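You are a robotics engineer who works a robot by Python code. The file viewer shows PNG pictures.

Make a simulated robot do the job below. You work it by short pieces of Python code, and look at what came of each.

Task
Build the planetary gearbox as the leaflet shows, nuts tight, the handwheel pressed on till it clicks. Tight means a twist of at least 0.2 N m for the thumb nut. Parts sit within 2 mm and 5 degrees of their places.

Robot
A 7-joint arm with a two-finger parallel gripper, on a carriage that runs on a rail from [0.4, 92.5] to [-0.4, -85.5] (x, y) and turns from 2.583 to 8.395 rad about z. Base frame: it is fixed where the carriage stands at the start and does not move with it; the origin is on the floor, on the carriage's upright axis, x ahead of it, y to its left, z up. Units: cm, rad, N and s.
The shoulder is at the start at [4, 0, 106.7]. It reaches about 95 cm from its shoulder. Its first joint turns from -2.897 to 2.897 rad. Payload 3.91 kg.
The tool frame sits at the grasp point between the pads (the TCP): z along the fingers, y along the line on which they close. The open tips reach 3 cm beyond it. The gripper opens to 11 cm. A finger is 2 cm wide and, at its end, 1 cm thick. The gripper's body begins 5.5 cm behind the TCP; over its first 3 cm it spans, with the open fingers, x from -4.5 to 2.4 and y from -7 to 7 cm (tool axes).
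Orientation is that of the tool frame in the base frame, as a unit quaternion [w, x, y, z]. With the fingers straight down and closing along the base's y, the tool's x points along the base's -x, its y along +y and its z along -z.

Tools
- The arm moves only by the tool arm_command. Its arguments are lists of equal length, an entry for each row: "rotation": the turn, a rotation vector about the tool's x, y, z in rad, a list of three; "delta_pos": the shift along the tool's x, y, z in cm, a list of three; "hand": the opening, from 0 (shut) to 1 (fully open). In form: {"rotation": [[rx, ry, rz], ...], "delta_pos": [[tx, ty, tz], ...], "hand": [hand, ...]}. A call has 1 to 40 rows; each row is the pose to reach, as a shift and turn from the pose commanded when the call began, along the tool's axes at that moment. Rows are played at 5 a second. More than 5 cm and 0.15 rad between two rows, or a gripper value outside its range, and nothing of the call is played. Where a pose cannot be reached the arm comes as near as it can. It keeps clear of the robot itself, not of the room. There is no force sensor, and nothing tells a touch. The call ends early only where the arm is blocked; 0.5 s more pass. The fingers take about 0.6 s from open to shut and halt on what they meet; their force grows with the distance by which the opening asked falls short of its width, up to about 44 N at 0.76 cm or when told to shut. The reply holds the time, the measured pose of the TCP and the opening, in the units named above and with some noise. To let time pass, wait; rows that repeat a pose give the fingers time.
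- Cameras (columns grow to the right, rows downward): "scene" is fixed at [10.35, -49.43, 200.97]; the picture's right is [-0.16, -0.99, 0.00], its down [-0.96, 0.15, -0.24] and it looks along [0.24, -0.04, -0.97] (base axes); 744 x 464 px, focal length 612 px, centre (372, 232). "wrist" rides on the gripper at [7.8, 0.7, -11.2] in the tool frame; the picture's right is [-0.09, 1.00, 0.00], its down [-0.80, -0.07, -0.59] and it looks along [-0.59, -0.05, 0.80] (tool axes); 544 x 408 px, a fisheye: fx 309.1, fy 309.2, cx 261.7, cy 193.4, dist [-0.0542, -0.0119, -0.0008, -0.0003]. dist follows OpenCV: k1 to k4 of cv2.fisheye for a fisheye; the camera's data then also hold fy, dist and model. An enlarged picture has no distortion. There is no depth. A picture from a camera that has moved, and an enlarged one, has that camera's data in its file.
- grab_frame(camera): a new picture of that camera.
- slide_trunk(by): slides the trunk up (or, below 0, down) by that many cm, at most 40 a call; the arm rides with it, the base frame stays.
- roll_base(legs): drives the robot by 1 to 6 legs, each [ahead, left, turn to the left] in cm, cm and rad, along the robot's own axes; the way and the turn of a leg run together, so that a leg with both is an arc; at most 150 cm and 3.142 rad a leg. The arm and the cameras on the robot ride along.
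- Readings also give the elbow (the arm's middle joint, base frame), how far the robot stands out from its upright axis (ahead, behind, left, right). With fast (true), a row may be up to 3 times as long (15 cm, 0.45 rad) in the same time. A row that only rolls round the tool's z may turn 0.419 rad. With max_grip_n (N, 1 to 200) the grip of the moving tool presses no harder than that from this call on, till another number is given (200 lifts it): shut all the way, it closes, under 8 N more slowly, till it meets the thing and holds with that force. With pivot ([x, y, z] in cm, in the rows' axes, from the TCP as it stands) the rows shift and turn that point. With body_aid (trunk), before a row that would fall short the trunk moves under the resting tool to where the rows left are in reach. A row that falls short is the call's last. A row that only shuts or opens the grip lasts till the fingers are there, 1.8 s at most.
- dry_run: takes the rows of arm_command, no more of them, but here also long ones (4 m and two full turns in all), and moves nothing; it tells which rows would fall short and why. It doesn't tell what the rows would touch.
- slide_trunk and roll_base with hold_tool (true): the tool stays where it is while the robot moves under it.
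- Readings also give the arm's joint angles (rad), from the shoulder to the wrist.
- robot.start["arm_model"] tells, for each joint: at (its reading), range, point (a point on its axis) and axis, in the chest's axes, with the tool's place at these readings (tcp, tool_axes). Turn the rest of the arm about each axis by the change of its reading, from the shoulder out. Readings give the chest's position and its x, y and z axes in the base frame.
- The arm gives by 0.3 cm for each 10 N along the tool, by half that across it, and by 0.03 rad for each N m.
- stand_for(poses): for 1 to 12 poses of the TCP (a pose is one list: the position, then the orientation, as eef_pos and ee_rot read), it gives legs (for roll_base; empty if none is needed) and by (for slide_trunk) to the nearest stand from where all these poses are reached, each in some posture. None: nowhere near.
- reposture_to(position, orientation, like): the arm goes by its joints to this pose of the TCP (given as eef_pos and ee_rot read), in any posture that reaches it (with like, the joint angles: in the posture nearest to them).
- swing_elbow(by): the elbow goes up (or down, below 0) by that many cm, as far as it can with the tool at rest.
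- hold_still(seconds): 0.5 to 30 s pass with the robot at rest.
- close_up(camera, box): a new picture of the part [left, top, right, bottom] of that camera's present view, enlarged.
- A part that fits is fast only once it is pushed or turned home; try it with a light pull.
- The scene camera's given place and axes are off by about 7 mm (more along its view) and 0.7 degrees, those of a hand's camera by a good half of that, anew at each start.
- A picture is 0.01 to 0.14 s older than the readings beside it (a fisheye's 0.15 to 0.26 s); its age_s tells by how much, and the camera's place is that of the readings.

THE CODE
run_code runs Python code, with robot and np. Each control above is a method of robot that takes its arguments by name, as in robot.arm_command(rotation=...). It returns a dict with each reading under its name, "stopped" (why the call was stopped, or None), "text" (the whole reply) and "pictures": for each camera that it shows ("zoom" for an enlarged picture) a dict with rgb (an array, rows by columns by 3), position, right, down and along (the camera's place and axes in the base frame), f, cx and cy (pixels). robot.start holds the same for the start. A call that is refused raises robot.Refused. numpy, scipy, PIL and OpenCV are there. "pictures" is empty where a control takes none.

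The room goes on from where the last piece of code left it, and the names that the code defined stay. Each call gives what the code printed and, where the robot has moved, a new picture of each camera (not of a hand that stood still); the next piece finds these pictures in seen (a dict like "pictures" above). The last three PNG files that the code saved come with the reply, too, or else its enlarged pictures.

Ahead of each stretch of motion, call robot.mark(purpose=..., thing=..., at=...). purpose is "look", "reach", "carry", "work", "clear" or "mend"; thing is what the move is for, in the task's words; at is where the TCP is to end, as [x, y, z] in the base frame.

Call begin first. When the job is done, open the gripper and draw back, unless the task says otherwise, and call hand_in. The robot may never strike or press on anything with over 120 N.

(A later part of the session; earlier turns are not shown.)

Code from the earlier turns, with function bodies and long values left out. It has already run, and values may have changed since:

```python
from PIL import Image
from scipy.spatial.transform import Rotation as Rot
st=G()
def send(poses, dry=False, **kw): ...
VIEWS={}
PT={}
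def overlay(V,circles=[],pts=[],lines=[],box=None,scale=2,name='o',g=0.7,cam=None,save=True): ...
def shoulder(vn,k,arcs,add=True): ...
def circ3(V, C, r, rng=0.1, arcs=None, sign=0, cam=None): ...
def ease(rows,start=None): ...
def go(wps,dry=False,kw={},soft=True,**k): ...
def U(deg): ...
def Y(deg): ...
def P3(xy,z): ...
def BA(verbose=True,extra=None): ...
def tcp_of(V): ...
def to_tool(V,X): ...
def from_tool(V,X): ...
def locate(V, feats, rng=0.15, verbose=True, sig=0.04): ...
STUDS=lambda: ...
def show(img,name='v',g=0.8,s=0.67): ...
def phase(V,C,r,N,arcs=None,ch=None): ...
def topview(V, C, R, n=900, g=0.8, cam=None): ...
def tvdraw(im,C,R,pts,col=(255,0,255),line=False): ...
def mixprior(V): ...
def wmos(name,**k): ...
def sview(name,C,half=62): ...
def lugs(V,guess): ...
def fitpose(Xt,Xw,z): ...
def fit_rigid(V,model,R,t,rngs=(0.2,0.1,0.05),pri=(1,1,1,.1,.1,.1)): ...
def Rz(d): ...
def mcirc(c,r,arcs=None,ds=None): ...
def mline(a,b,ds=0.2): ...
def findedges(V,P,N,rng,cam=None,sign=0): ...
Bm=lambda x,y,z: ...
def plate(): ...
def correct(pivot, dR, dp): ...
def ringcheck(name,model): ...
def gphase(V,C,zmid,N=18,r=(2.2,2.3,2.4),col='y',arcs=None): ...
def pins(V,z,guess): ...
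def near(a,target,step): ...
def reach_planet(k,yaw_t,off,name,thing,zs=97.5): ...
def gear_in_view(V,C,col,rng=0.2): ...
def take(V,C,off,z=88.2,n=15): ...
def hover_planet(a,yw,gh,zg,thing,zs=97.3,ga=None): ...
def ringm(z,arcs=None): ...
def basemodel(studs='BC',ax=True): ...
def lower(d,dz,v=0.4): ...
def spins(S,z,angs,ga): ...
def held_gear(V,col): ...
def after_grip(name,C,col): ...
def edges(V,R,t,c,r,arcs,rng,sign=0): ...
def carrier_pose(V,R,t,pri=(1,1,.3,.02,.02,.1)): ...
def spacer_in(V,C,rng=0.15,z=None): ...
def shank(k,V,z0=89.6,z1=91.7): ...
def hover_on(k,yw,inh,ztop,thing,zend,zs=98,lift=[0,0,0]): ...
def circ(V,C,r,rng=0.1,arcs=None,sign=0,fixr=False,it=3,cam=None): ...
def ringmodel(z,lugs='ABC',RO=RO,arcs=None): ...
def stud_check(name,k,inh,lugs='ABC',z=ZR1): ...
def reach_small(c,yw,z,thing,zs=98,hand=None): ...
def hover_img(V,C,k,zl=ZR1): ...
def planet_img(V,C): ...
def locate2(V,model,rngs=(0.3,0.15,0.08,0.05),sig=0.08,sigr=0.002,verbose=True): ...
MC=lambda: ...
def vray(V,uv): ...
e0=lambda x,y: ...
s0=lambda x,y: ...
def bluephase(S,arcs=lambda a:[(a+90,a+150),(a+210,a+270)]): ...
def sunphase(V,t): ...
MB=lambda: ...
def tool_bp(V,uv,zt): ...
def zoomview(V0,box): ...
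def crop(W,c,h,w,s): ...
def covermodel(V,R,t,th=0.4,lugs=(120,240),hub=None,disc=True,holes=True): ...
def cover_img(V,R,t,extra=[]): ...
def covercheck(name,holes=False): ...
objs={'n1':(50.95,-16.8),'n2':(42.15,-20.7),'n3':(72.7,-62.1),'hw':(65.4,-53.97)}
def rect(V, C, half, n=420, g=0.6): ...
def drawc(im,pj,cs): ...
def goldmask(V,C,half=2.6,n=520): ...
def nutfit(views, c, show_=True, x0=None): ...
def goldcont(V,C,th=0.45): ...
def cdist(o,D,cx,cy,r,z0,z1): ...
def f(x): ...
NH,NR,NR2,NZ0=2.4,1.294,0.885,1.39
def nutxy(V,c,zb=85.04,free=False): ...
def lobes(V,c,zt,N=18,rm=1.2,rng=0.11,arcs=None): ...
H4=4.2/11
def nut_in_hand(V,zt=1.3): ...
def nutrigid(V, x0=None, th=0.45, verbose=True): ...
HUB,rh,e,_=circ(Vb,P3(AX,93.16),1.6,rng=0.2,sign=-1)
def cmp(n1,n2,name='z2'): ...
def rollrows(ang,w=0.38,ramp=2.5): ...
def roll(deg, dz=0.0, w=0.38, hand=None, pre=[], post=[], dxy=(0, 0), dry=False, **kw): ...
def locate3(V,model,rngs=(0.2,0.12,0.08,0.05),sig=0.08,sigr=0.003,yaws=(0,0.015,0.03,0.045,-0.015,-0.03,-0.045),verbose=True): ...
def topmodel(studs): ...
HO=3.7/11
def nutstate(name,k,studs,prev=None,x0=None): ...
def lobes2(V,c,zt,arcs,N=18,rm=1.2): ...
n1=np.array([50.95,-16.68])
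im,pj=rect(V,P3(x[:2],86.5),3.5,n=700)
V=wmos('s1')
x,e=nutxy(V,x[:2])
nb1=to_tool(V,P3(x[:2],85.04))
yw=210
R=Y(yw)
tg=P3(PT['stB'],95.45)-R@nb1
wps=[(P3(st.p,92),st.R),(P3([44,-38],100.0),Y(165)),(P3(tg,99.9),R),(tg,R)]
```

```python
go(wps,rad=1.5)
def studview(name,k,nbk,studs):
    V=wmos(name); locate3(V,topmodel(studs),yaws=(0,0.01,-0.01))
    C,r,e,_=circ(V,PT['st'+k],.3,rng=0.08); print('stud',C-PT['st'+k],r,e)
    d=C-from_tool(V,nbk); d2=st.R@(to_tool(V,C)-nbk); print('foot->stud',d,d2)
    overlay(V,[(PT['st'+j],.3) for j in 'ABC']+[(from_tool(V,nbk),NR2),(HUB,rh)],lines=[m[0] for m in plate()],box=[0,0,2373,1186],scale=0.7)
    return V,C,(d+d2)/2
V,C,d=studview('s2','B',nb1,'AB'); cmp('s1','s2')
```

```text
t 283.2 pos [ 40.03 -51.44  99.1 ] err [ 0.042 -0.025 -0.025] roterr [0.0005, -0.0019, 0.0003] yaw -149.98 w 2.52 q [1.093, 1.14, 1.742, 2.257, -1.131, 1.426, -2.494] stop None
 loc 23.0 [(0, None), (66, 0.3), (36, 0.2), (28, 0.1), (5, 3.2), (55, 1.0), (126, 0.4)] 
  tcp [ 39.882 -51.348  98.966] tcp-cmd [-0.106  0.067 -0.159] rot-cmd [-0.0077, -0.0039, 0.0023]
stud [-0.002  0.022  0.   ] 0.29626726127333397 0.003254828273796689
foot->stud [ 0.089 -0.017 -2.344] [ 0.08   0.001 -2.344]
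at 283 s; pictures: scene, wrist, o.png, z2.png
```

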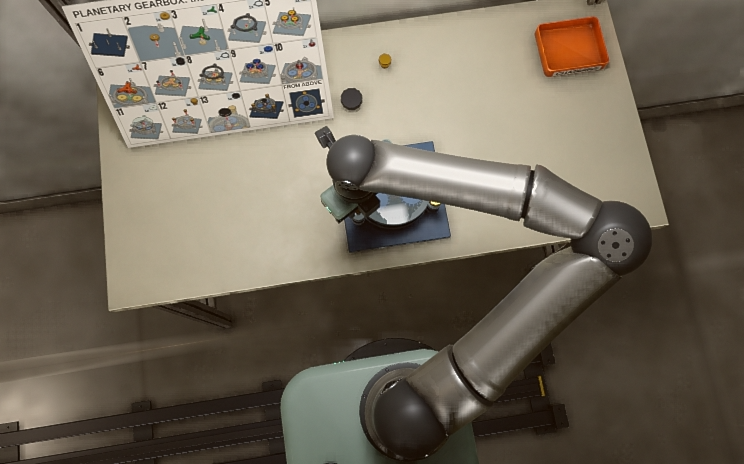

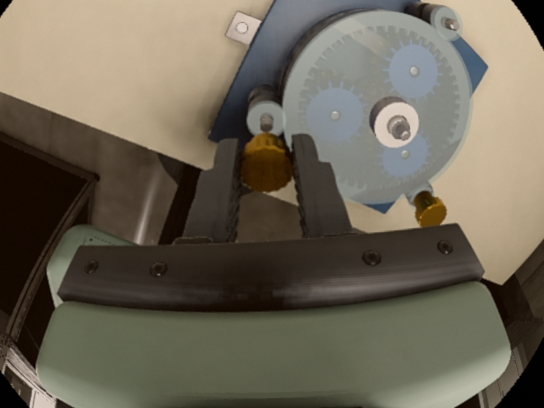

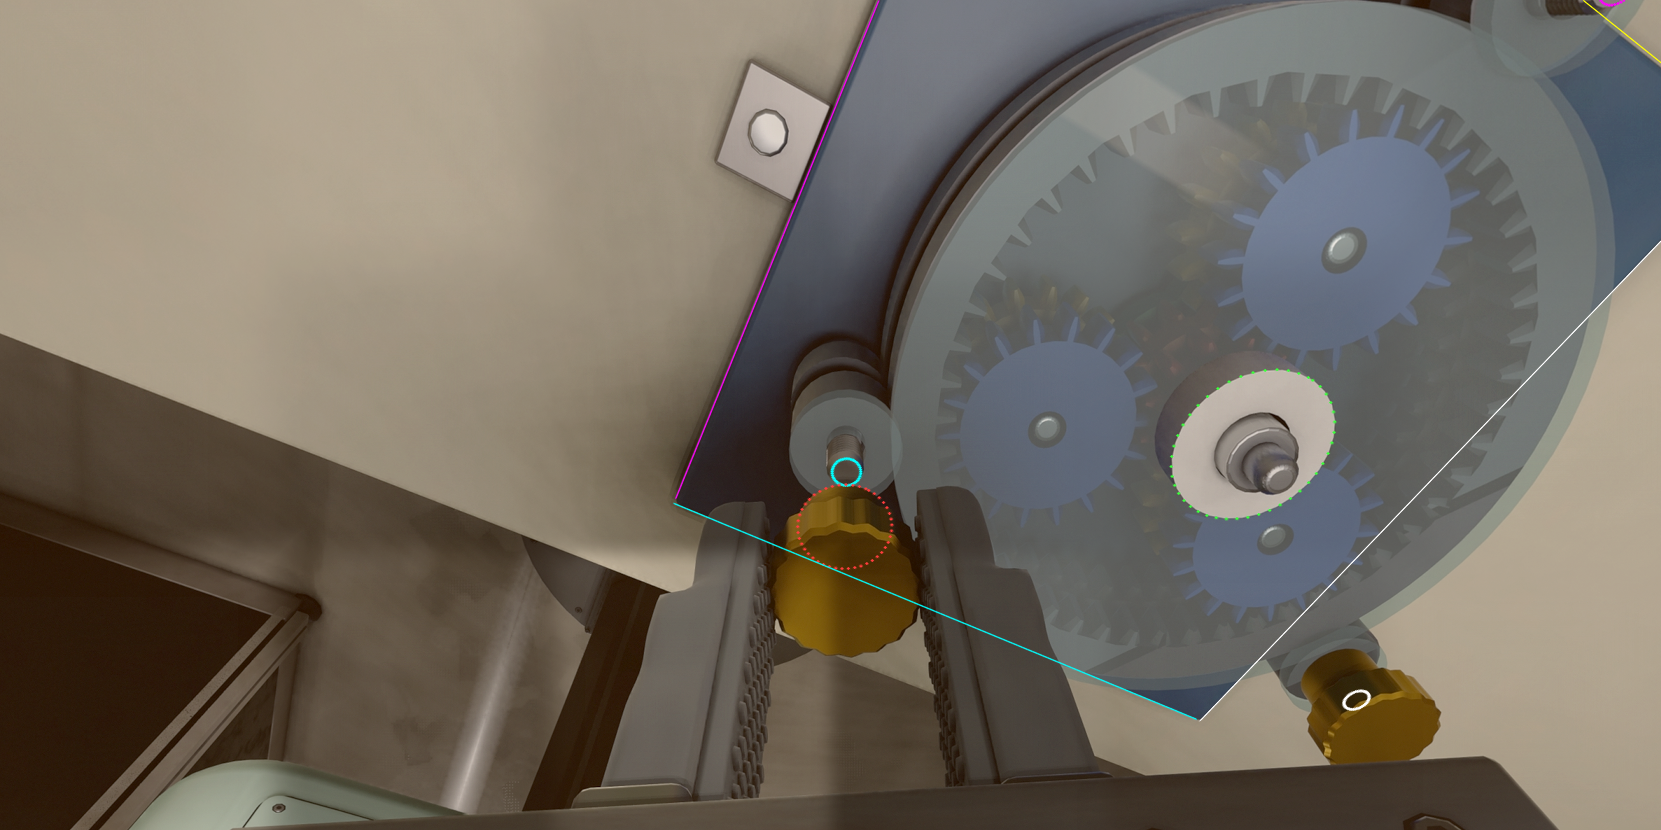

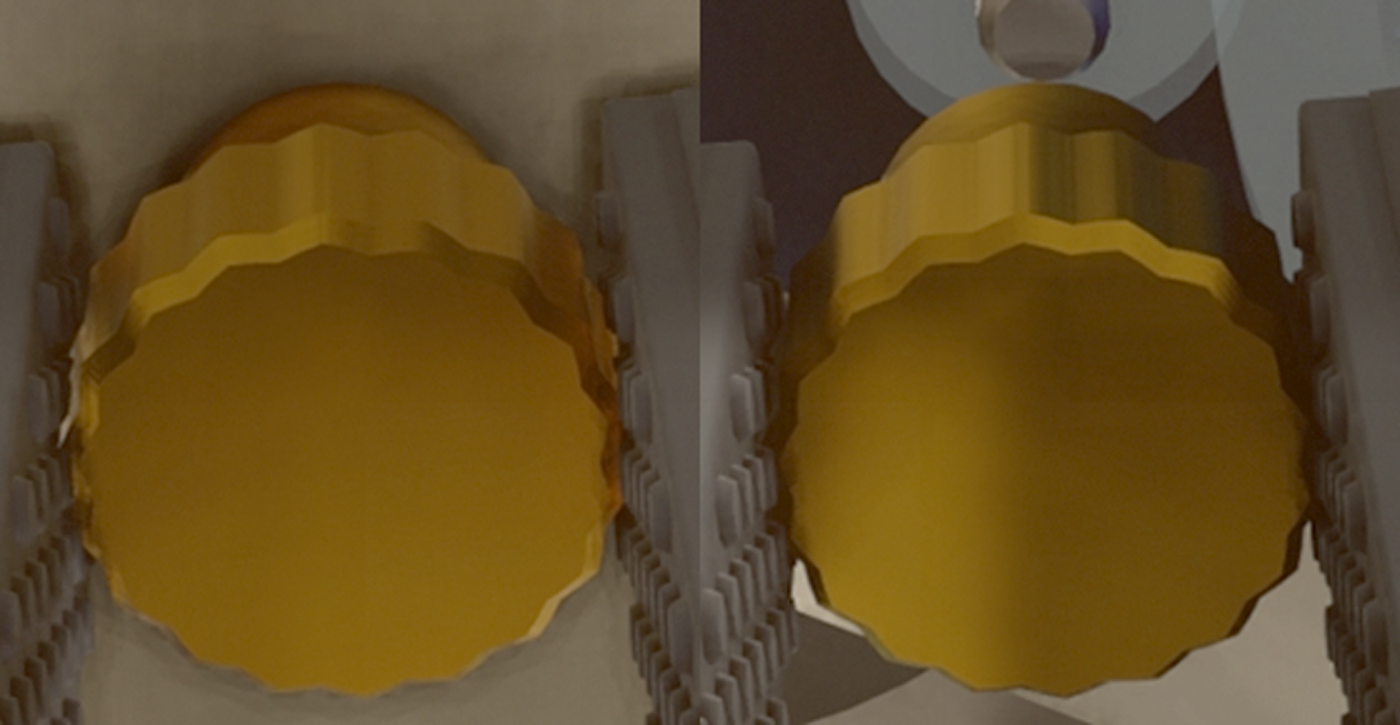

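```python
def seat_nut(k,nbk,studs,C,d,name):
    dR=Rot.from_rotvec([0.005,0.002,0]).as_matrix()
    pn,Rn=correct(st.p+st.R@nbk,dR,P3(d*0.85,0)); pn[2]=92.947+0.3+nbk[2]
    go([(P3(pn,pn[2]+0.8),Rn),(pn,Rn)],v=1.0,rad=0.3)
    V=wmos(name+'a'); locate3(V,topmodel(studs),yaws=(0,0.01,-0.01)); e=from_tool(V,nbk)-C; print('foot-stud',e)
    if np.hypot(*e[:2])>0.15: print('too far off'); return
    lower(-e[:2]*0.85,0.3+0.5+0.22,v=0.3)
    V=wmos(name+'b'); locate3(V,topmodel(studs),yaws=(0,0.01,-0.01)); e=from_tool(V,nbk)-C; print('foot-stud',e)
    cmp(name+'a',name+'b')
seat_nut('B',nb1,'A',C,d,'s3')
```

```text
t 284.2 pos [ 39.96 -51.43  96.8 ] err [-0.107  0.009 -0.122] roterr [-0.0045, -0.0039, 0.0003] yaw -149.98 w 2.52 q [1.079, 1.157, 1.688, 2.276, -1.178, 1.389, -2.477] stop None
 loc 17.7 [(0, None), (66, 0.4), (31, 0.3), (12, 0.1), (0, None), (126, 0.5)] 
  tcp [ 39.965 -51.379  96.909] tcp-cmd [-0.103  0.061 -0.013] rot-cmd [-0.0116, -0.0048, -0.0004]
foot-stud [-0.011 -0.01   0.287]
t 285.5 pos [ 40.   -51.57  96.14] err [-0.076 -0.139  0.238] roterr [-0.004, -0.0059, 0.0003] yaw -149.98 w 2.52 q [1.075, 1.162, 1.669, 2.281, -1.196, 1.377, -2.473] stop None
 loc 16.5 [(0, None), (66, 0.3), (29, 0.6), (6, 0.0), (0, None), (122, 0.6)] 
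  tcp [ 39.967 -51.383  96.004] tcp-cmd [-0.109  0.047  0.102] rot-cmd [-0.0115, -0.0062, -0.0002]
foot-stud [-0.003 -0.015 -0.618]
at 286 s; pictures: scene, wrist, z2.png
```

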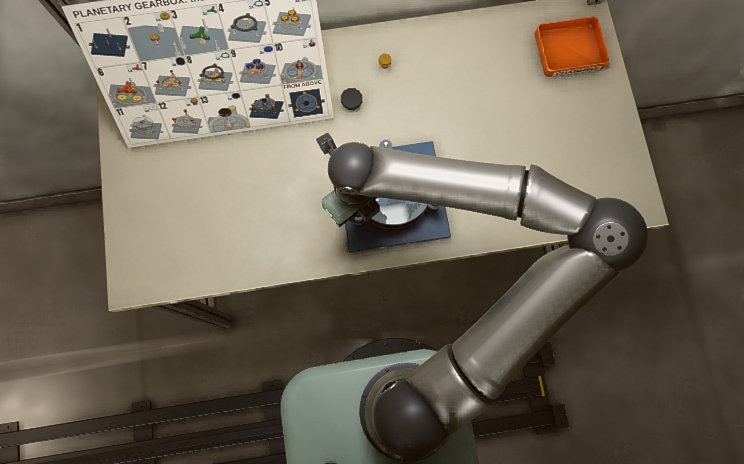

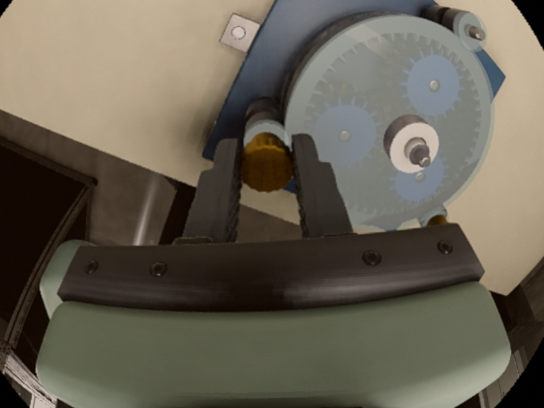

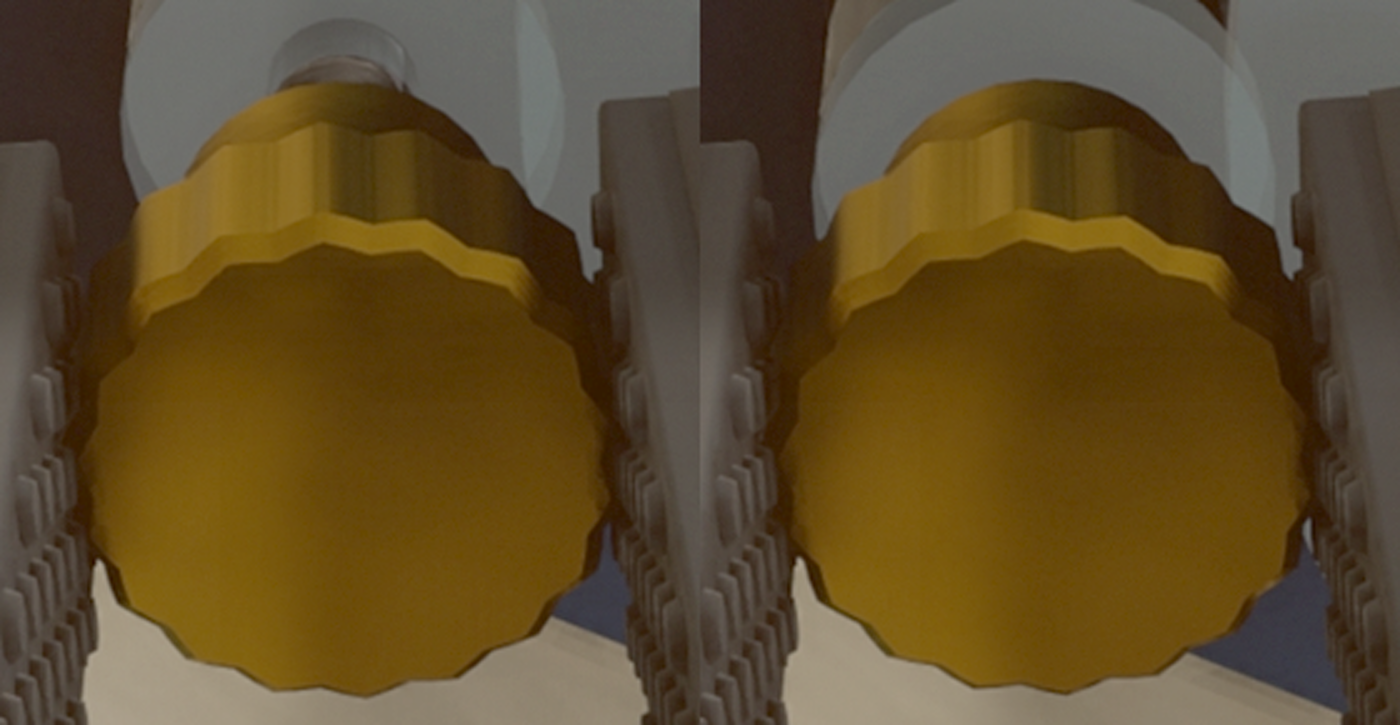

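```python
V=nutstate('s4','B','A')
roll(340,dz=0.12,dry=True)
robot.mark(purpose='work',thing='thumb nut',at=(st.p-[0,0,0.45]).tolist())
roll(340,dz=0.12,w=0.36)
V=nutstate('s5','B','A','s4')
```

```text
loc 16.7 [(0, None), (66, 0.3), (28, 0.5), (6, 0.0), (0, None), (122, 0.6)] 
  tcp [ 39.967 -51.382  96.004] tcp-cmd [-0.109  0.048  0.102] rot-cmd [-0.0116, -0.0063, -0.0002]
 nut top z 94.74 foot-cover 0.38 phase 8.0 phase-yaw -2.0 score 0.047 yaw -150.01 top in tool [-0.016  0.043  1.264]
every row is in reach
t 289.7 pos [ 40.02 -51.4   96.01] err [-0.056  0.03   0.228] roterr [0.0021, -0.0031, 0.0054] yaw -129.69 w 2.52 q [0.501, 0.264, 0.637, 2.285, -0.246, 0.654, 2.578] stop None
   ['elbow: [16.13, -58.56, 142.74]', "joints allow a turn about the tool's z of: [0.524, -6.283]"]
 loc 19.6 [(6, 1.5), (71, 0.2), (57, 0.3), (10, 0.0), (0, None), (117, 0.7)] 
  tcp [ 39.946 -51.425  95.823] tcp-cmd [-0.13   0.005  0.041] rot-cmd [-0.0032, -0.0074, 0.0408]
 nut top z 94.58 foot-cover 0.22 phase 12.8 phase-yaw 0.4 score 0.051 yaw -127.66 top in tool [0.007 0.03  1.243]
at 290 s; pictures: scene, wrist, z2.png
```

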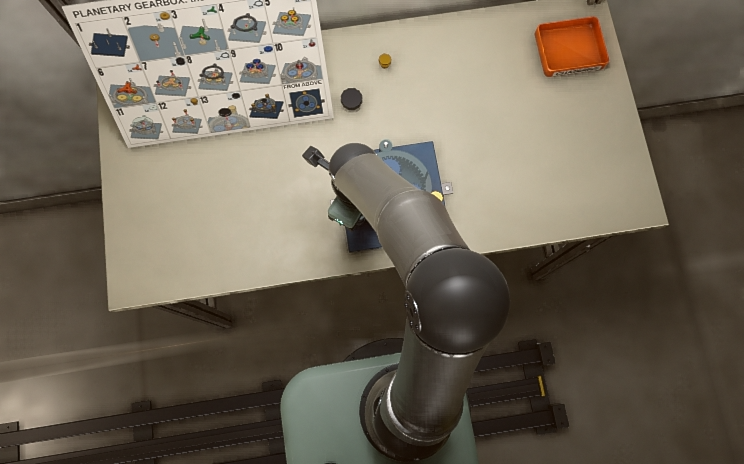

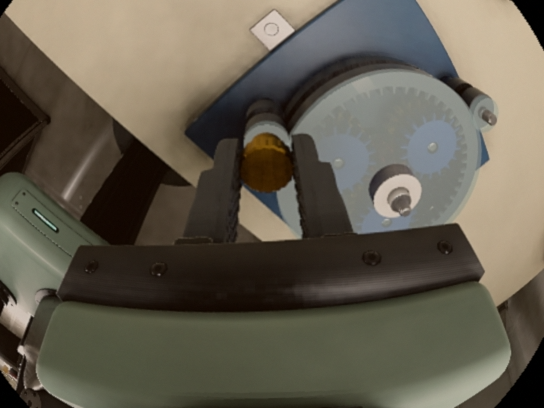

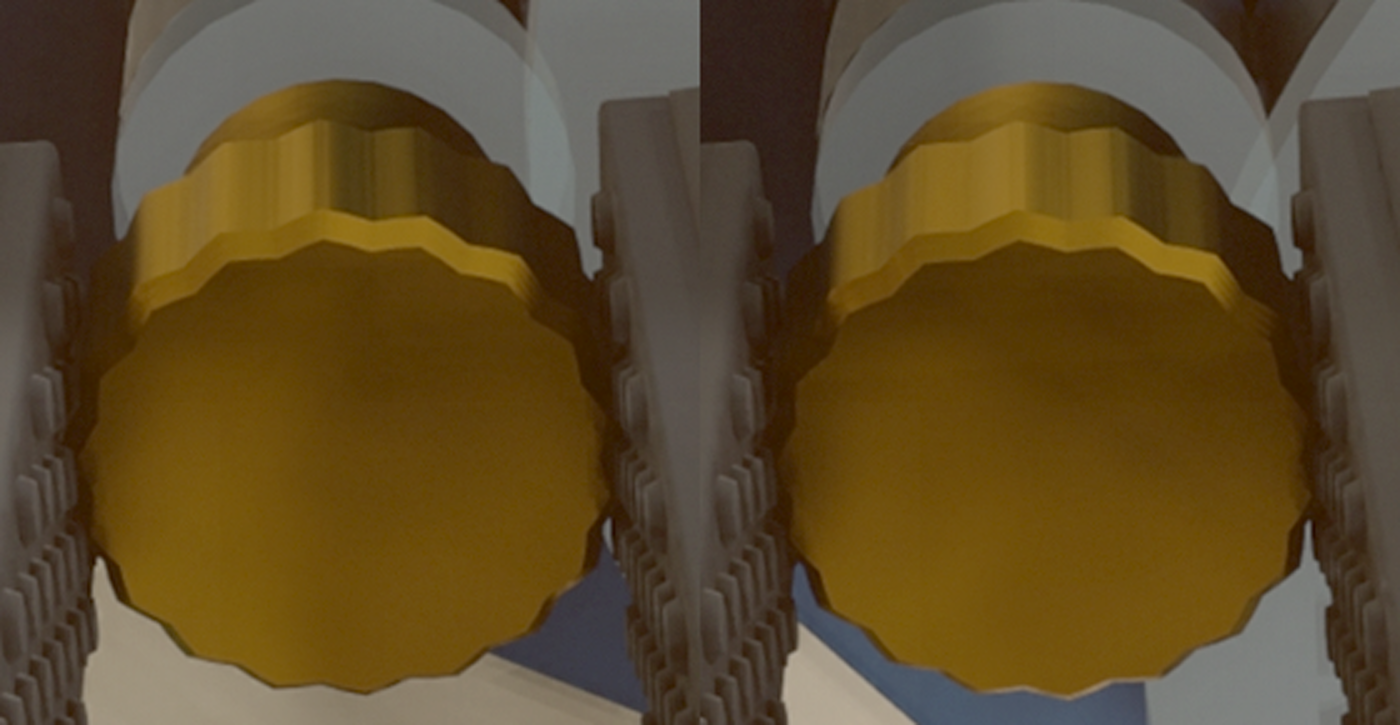

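```python
roll(-340,w=0.41,hand=HO,pre=[HO],post=[0.0])
V=nutstate('s6','B','A')
roll(340,dz=0.12,w=0.38)
V=nutstate('s7','B','A','s6')
```

```text
t 295.0 pos [ 40.02 -51.39  95.56] err [-0.056  0.04  -0.222] roterr [0.0008, -0.0005, 0.0022] yaw -149.87 w 2.5 q [1.072, 1.182, 1.662, 2.285, -1.211, 1.382, -2.471] stop None
   ['elbow: [23.84, -83.47, 121.3]', "joints allow a turn about the tool's z of: [6.283, -0.524]"]
 loc 16.7 [(0, None), (66, 0.2), (19, 0.9), (3, 0.7), (0, None), (124, 0.4)] 
  tcp [ 39.971 -51.381  95.576] tcp-cmd [-0.105  0.049 -0.206] rot-cmd [-0.0094, -0.0026, 0.0023]
 nut top z 94.60 foot-cover 0.24 phase 12.2 phase-yaw 2.1 score 0.046 yaw -149.87 top in tool [-0.018  0.048  0.976]
t 299.0 pos [ 39.97 -51.45  95.57] err [-0.106 -0.021 -0.092] roterr [0.0021, -0.0031, 0.0009] yaw -129.95 w 2.5 q [0.492, 0.272, 0.63, 2.286, -0.255, 0.648, 2.594] stop None
   ['elbow: [16.65, -58.78, 142.59]', "joints allow a turn about the tool's z of: [0.524, -6.283]"]
 loc 18.5 [(27, 1.1), (72, 0.7), (59, 0.7), (3, 0.3), (0, None), (120, 0.3)] 
  tcp [ 39.925 -51.377  95.411] tcp-cmd [-0.15   0.053 -0.251] rot-cmd [-0.0113, -0.0073, 0.0468]
 nut top z 94.44 foot-cover 0.08 phase 14.5 phase-yaw 1.8 score 0.046 yaw -127.32 top in tool [-0.012  0.072  0.971]
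at 299 s; pictures: scene, wrist, z2.png
```

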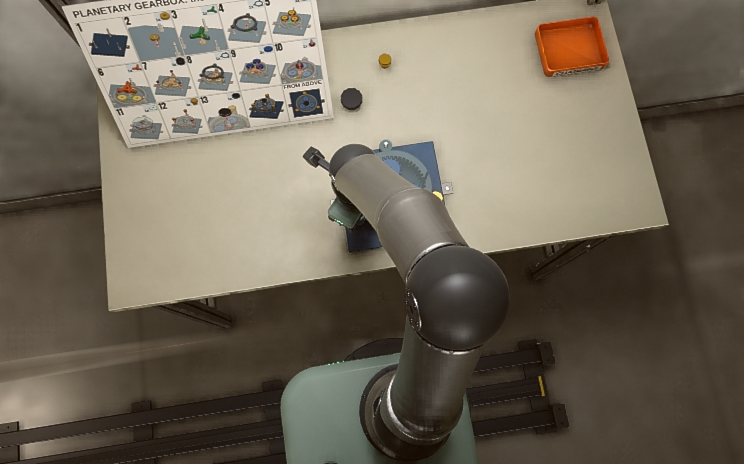

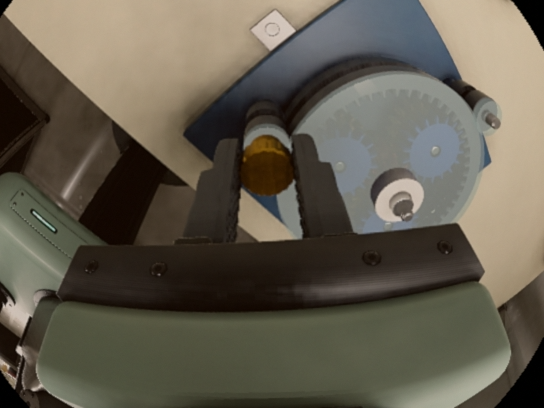

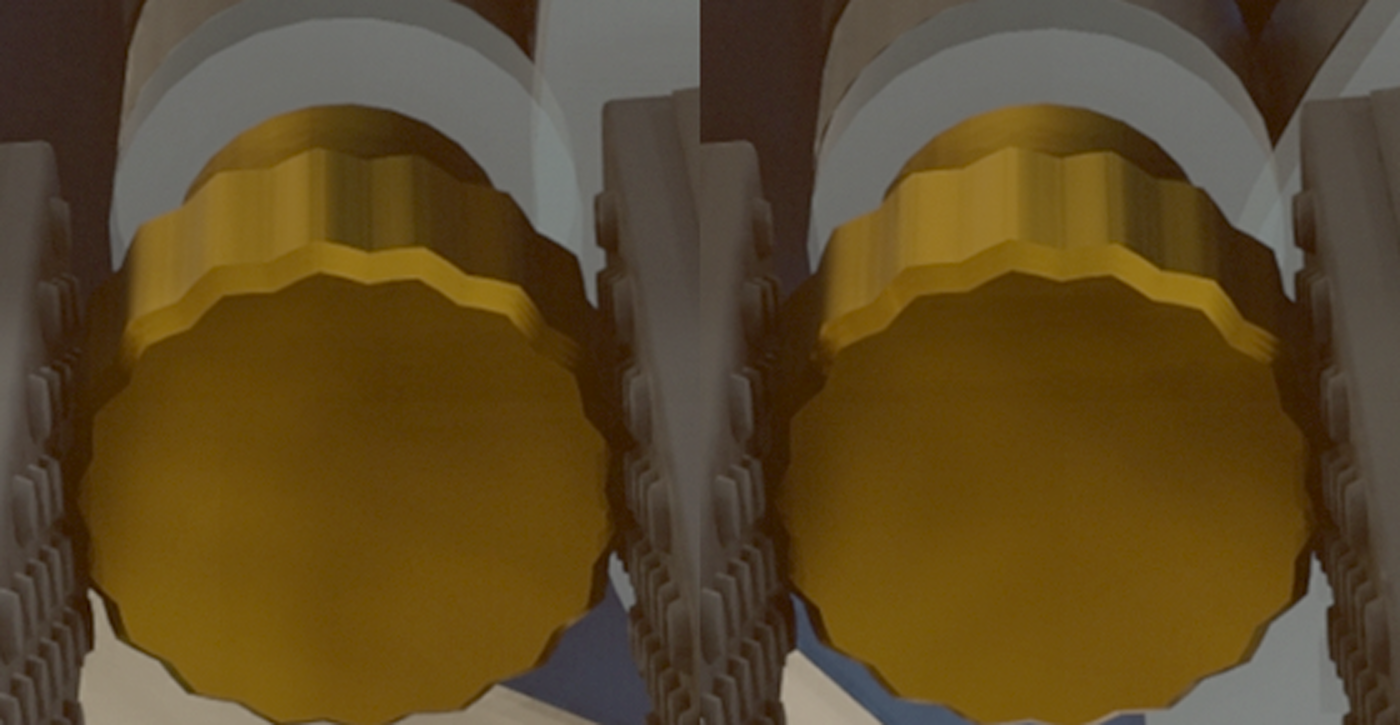

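```python
roll(-340,w=0.41,hand=HO,pre=[HO],post=[0.0],max_grip_n=44)
V=nutstate('s8','B','A')
roll(250,dz=0.09,w=0.34,post=[0.0])
V=nutstate('s9','B','A','s8')
```

```text
t 303.7 pos [ 40.11 -51.44  95.66] err [ 0.034 -0.011 -0.002] roterr [0.0003, 0.0015, 0.0003] yaw -149.98 w 2.5 q [1.073, 1.175, 1.662, 2.283, -1.206, 1.377, -2.475] stop None
   ['elbow: [23.62, -83.45, 121.65]', "joints allow a turn about the tool's z of: [6.283, -0.524]"]
 loc 17.0 [(0, None), (66, 0.1), (15, 0.9), (0, None), (0, None), (125, 0.4)] 
  tcp [ 40.002 -51.342  95.527] tcp-cmd [-0.074  0.087 -0.135] rot-cmd [-0.0115, -0.001, -0.0003]
 nut top z 94.46 foot-cover 0.10 phase 11.8 phase-yaw 1.8 score 0.040 yaw -150.02 top in tool [-0.061  0.065  1.068]
t 307.2 pos [ 39.88 -51.35  95.57] err [-0.196  0.079 -0.002] roterr [0.0032, -0.0029, -0.0023] yaw -40.13 w 2.5 q [0.824, 0.391, 1.026, 2.288, -0.51, 0.709, 1.269] stop None
   ['elbow: [17.15, -64.0, 141.55]', "joints allow a turn about the tool's z of: [2.094, -4.887]"]
 loc 24.7 [(26, 0.1), (99, 0.1), (100, 0.1), (25, 0.1), (0, None), (0, None)] 
  tcp [ 39.926 -51.473  95.554] tcp-cmd [-0.149 -0.044 -0.018] rot-cmd [0.0095, -0.001, 0.0004]
 nut top z 94.52 foot-cover 0.16 phase 2.5 phase-yaw 2.5 score 0.055 yaw -39.97 top in tool [-0.028  0.052  1.035]
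at 307 s; pictures: scene, wrist, z2.png
```

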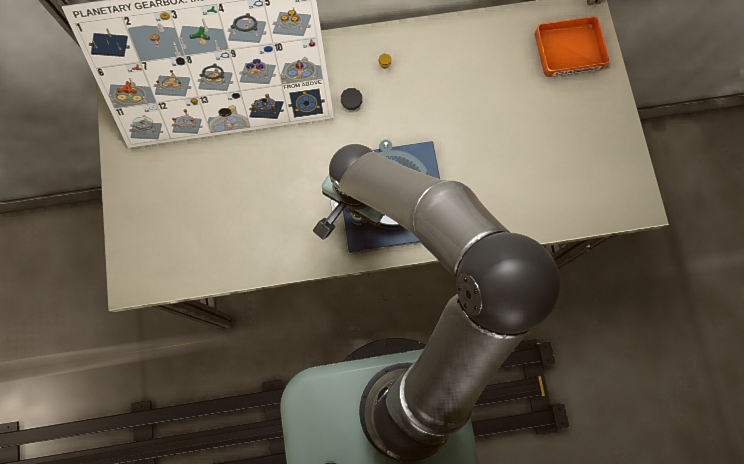

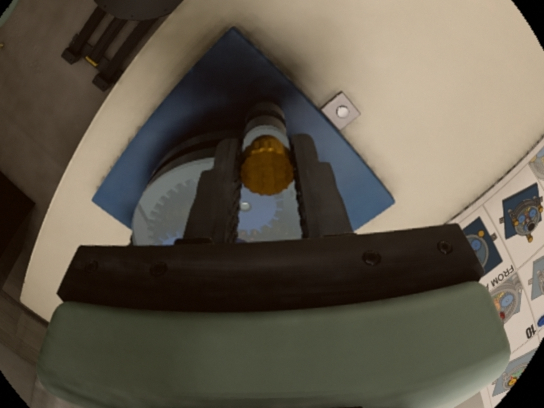

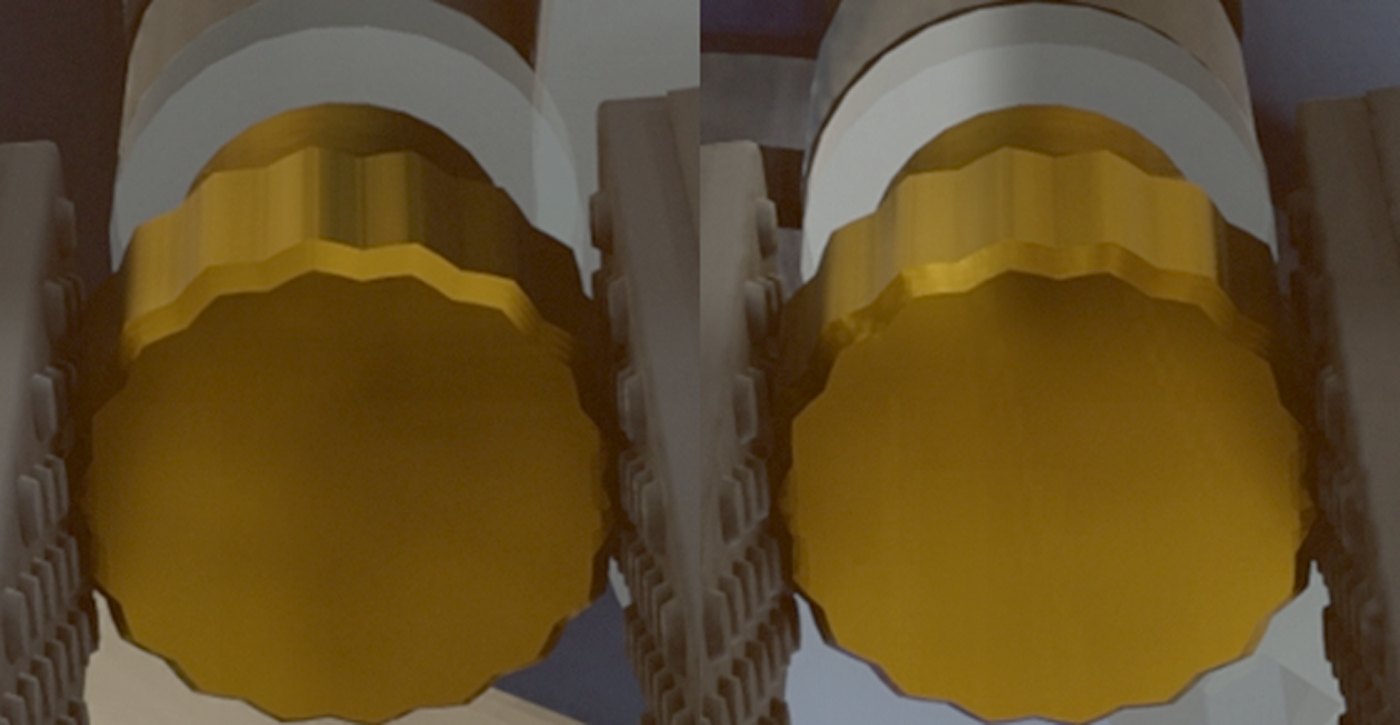

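```python
roll(100,dz=0.03,w=0.28,post=[0.0])
V=nutstate('s10','B','A','s9')
```

```text
t 309.6 pos [ 40.12 -51.47  95.57] err [ 0.044 -0.041  0.028] roterr [-0.0024, -0.0032, -0.0003] yaw -140.01 w 2.5 q [0.454, 0.267, 0.588, 2.288, -0.243, 0.642, 2.756] stop None
   ['elbow: [16.41, -58.2, 142.62]', "joints allow a turn about the tool's z of: [0.349, -6.283]"]
 loc 18.0 [(4, 1.8), (68, 0.3), (34, 0.5), (1, 0.6), (0, None), (119, 0.3)] 
  tcp [ 39.968 -51.366  95.392] tcp-cmd [-0.108  0.063 -0.15 ] rot-cmd [-0.0107, -0.0077, 0.0086]
 nut top z 94.36 foot-cover -0.00 phase 5.5 phase-yaw 5.0 score 0.048 yaw -139.50 top in tool [-0.037  0.053  1.032]
at 310 s; pictures: scene, wrist, z2.png
```

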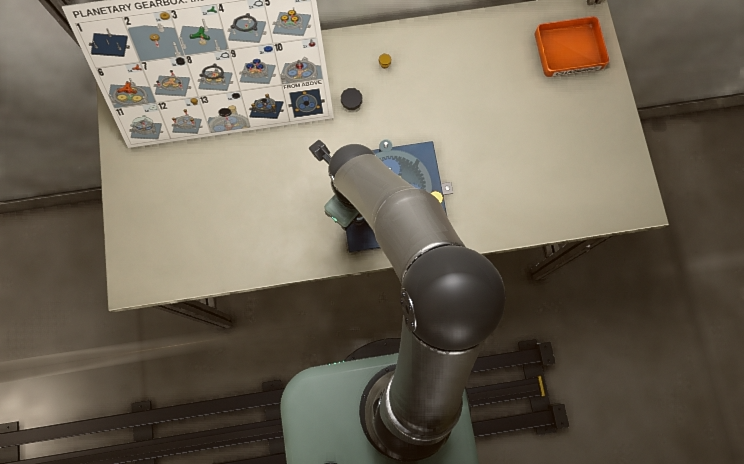

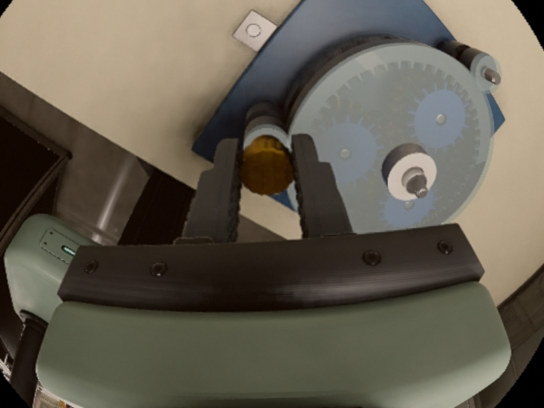

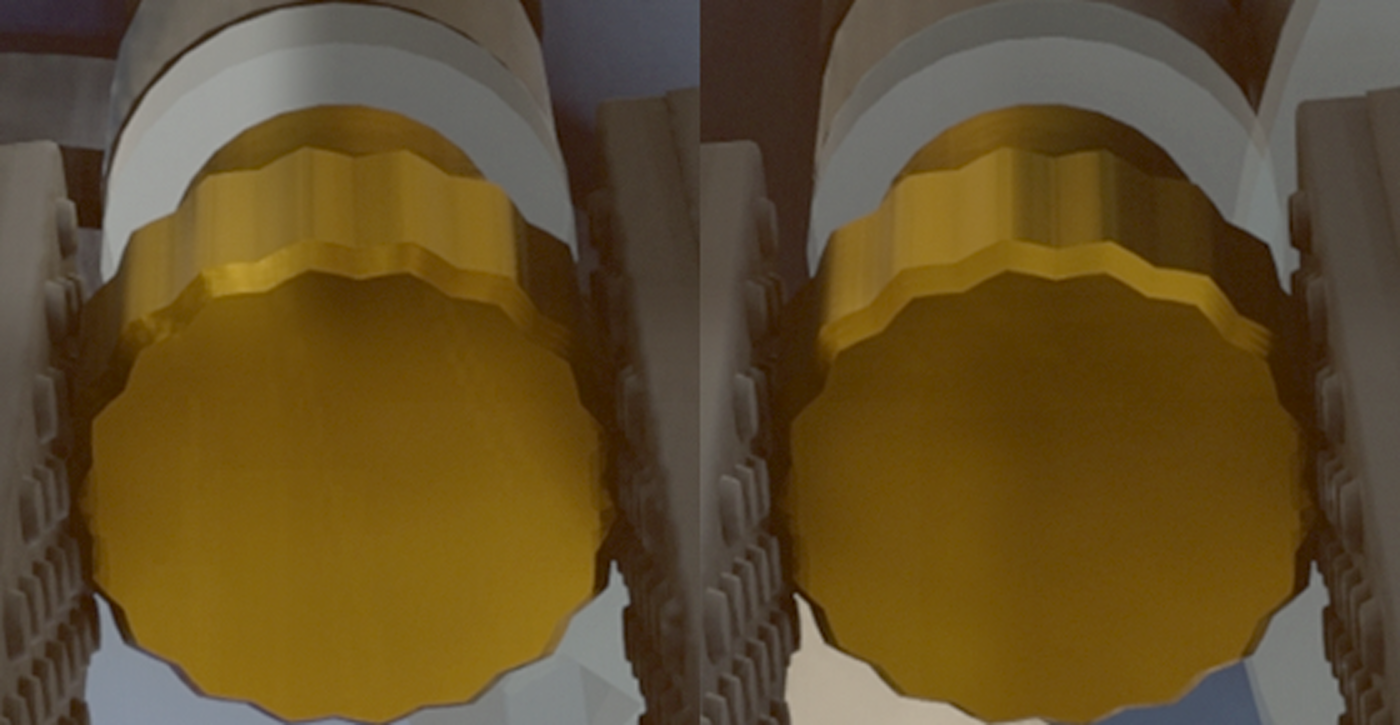

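```python
roll(-340,w=0.41,hand=HO,pre=[HO],post=[0.0])
V=nutstate('s11','B','A')
roll(90,dz=0.02,w=0.28,post=[0.0])
V=nutstate('s12','B','A','s11')
```

```text
t 314.4 pos [ 40.13 -51.5   95.56] err [ 0.054 -0.071  0.018] roterr [-0.0007, -0.0033, 0.0026] yaw -159.85 w 2.5 q [1.075, 1.15, 1.642, 2.286, -1.201, 1.347, -2.307] stop None
   ['elbow: [23.6, -83.1, 122.41]', "joints allow a turn about the tool's z of: [6.283, -0.698]"]
 loc 15.9 [(0, None), (58, 0.3), (18, 0.3), (10, 0.2), (0, None), (124, 0.5)] 
  tcp [ 39.977 -51.365  95.387] tcp-cmd [-0.099  0.064 -0.155] rot-cmd [-0.0103, -0.0091, 0.0033]
 nut top z 94.36 foot-cover -0.00 phase 3.8 phase-yaw 3.6 score 0.048 yaw -159.81 top in tool [-0.027  0.06   1.028]
t 316.5 pos [ 39.92 -51.39  95.48] err [-0.156  0.039 -0.042] roterr [-0.0011, 0.0001, 0.0136] yaw 110.78 w 2.5 q [1.077, 0.887, 1.504, 2.288, -1.045, 1.096, -0.874] stop None
   ['elbow: [21.19, -78.66, 130.64]', "joints allow a turn about the tool's z of: [4.712, -2.269]"]
 loc 15.4 [(33, 0.3), (72, 0.4), (63, 1.3), (0, None), (0, None), (55, 0.3)] 
  tcp [ 39.94  -51.338  95.436] tcp-cmd [-0.136  0.091 -0.086] rot-cmd [-0.0095, -0.0025, 0.0169]
 nut top z 94.46 foot-cover 0.10 phase 3.8 phase-yaw -7.2 score 0.056 yaw 110.97 top in tool [ 0.102 -0.003  0.976]
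at 317 s; pictures: scene, wrist, z2.png
```

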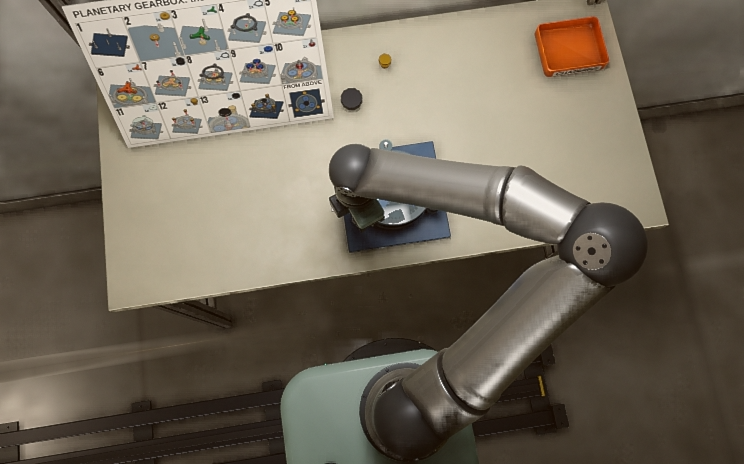

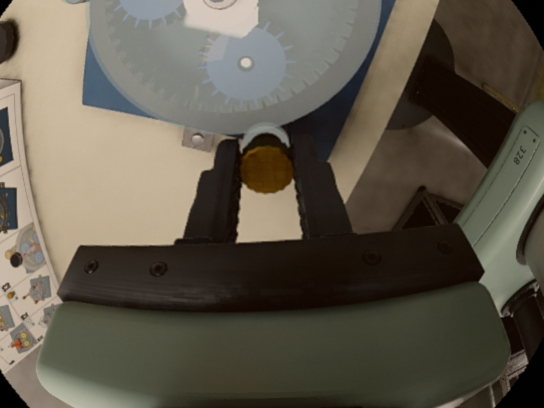

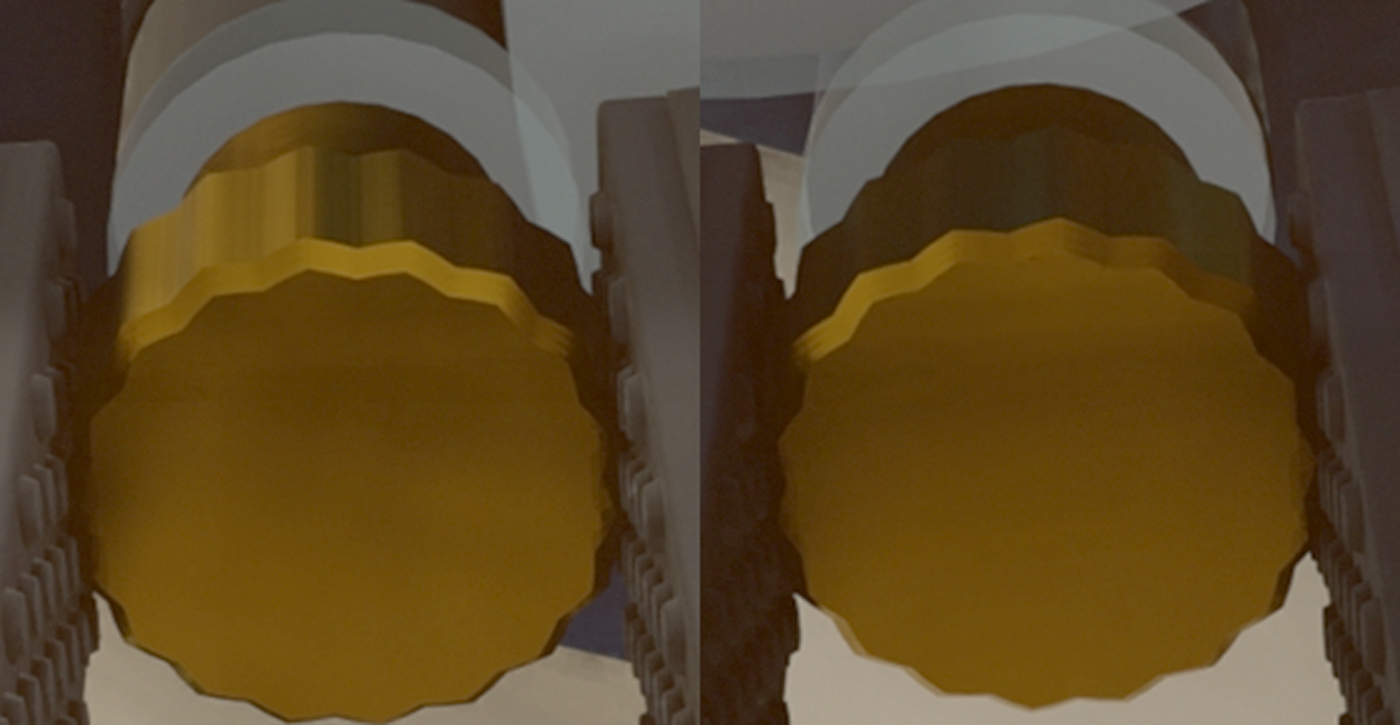

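```python
robot.mark(purpose='clear',thing='thumb nut',at=P3(st.p,99.5).tolist())
send([(st.p.copy(),st.R.copy(),H4)])
V=nutstate('s13','B','A','s12')
S=VIEWS['S0']
for k in ['n1','n2','n3']:
    try: print(k,nutxy(S,objs[k]))
    except Exception as e: print(k,e)
n3=nutxy(S,objs['n3'])[0][:2]
yw=120; tg=P3(n3,91.2)
wps=[(P3(st.p,100.2),st.R),(P3([68.5,-61.3],99.3),Y(yw)),(P3(tg,94.5),Y(yw)),(tg,Y(yw))]
go(wps+[(P3(tg,88.7),Y(yw))],rad=1.5,dry=True)
im,pj=rect(S,P3(n3,86.5),3.5,n=500); Image.fromarray(drawc(im,pj,[(P3(n3,87.44),1.2),(P3(n3,86.43),NR),(P3(n3,85.04),NR2)])).save('z.png')
```

```text
t 317.1 pos [ 39.97 -51.37  95.49] err [-0.106  0.059 -0.032] roterr [0.0006, -0.001, 0.0036] yaw 110.20 w 4.21 q [1.075, 0.885, 1.504, 2.286, -1.044, 1.094, -0.866] stop None
 loc 15.9 [(34, 0.3), (76, 0.3), (58, 1.3), (0, None), (0, None), (56, 0.3)] 
  tcp [ 40.06  -51.332  95.43 ] tcp-cmd [-0.016  0.096 -0.092] rot-cmd [-0.0086, -0.0021, 0.0041]
 nut top z 94.44 foot-cover 0.08 phase 3.0 phase-yaw -7.2 score 0.057 yaw 110.24 top in tool [0.067 0.109 0.991]
n1 (array([ 50.985, -16.794,  85.04 ]), np.float64(0.02069774329990126))
n2 (array([ 42.161, -20.654,  85.04 ]), np.float64(0.022357005468109814))
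n3 (array([ 72.79 , -62.101,  85.04 ]), np.float64(0.02484733222982527))
every row is in reach
at 317 s; pictures: scene, wrist, z2.png, z.png
```

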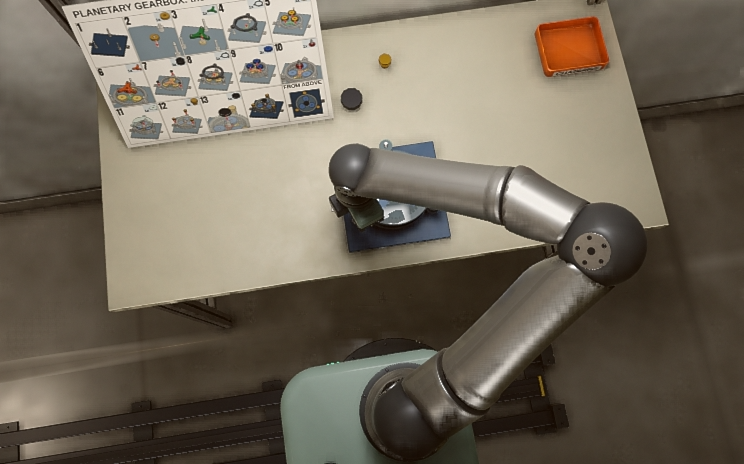

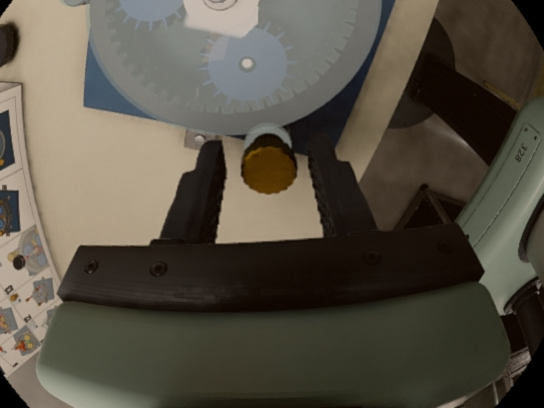

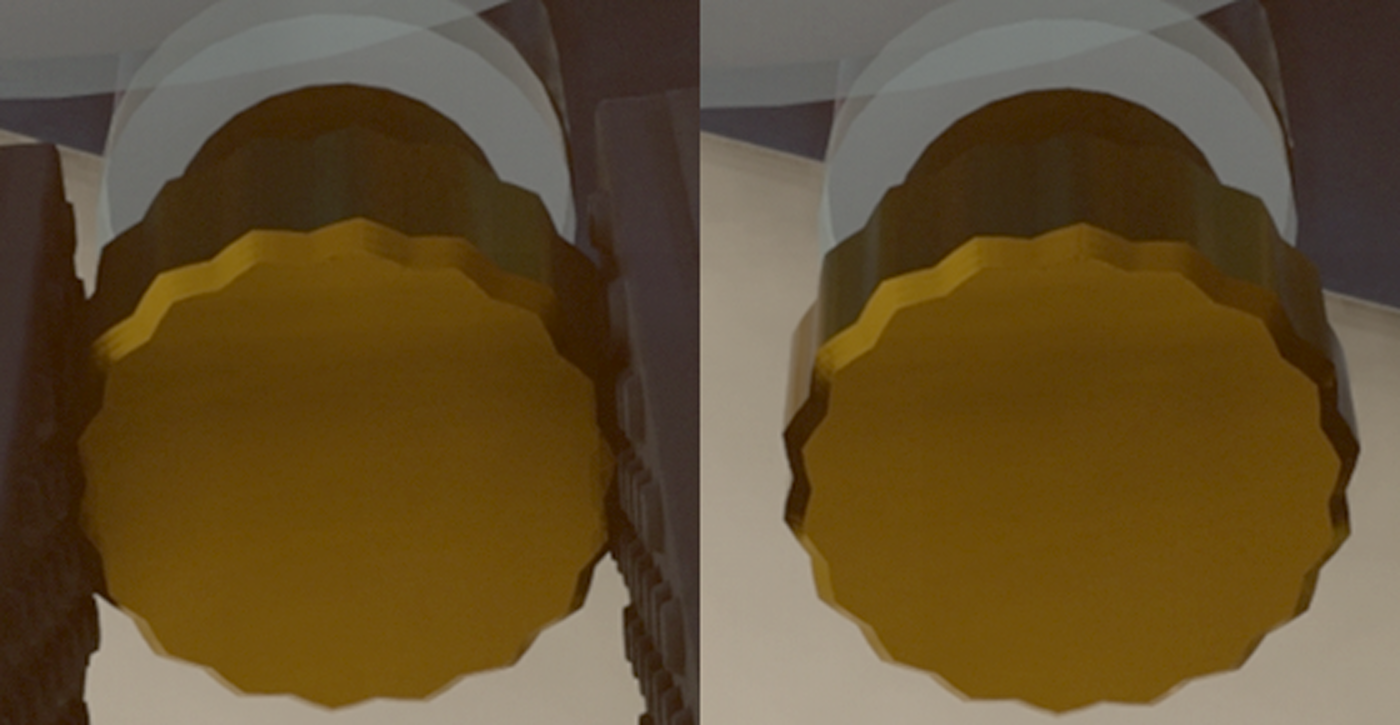

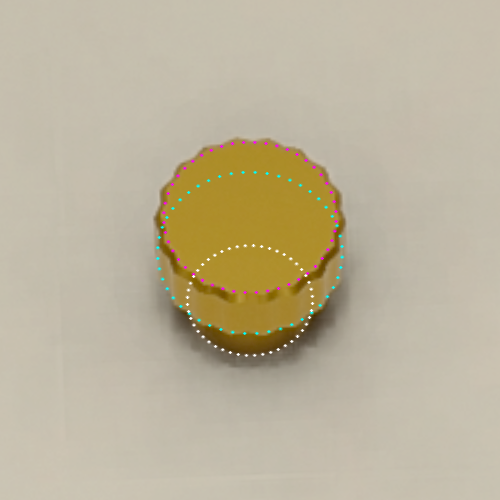

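```python
robot.mark(purpose='reach',thing='thumb nut',at=P3(n3,88.75).tolist())
go(wps,rad=1.5)
V=wmos('t0'); x,e=nutxy(V,n3); xf=nutxy(V,x[:2],free=True); print(x,e,xf); print('in tool',to_tool(V,P3(x[:2],87.44)))
im,pj=rect(V,P3(x[:2],86.5),3.5,n=700); Image.fromarray(drawc(im,pj,[(P3(x[:2],87.44),1.2),(P3(x[:2],86.43),NR),(P3(x[:2],85.04),NR2)])).save('z.png')
```

```text
t 320.5 pos [ 72.81 -62.04  91.31] err [0.02  0.061 0.11 ] roterr [0.0017, -0.001, -0.0018] yaw 119.90 w 4.21 q [0.534, 1.337, 1.236, 0.925, -1.182, 1.456, -1.766] stop None
[ 72.959 -62.01   85.04 ] 0.02550890124542471 (array([ 73.007, -62.122,  85.281]), np.float64(0.018100117602172672))
in tool [ 0.029 -0.165  3.815]
at 321 s; pictures: scene, wrist, z.png
```

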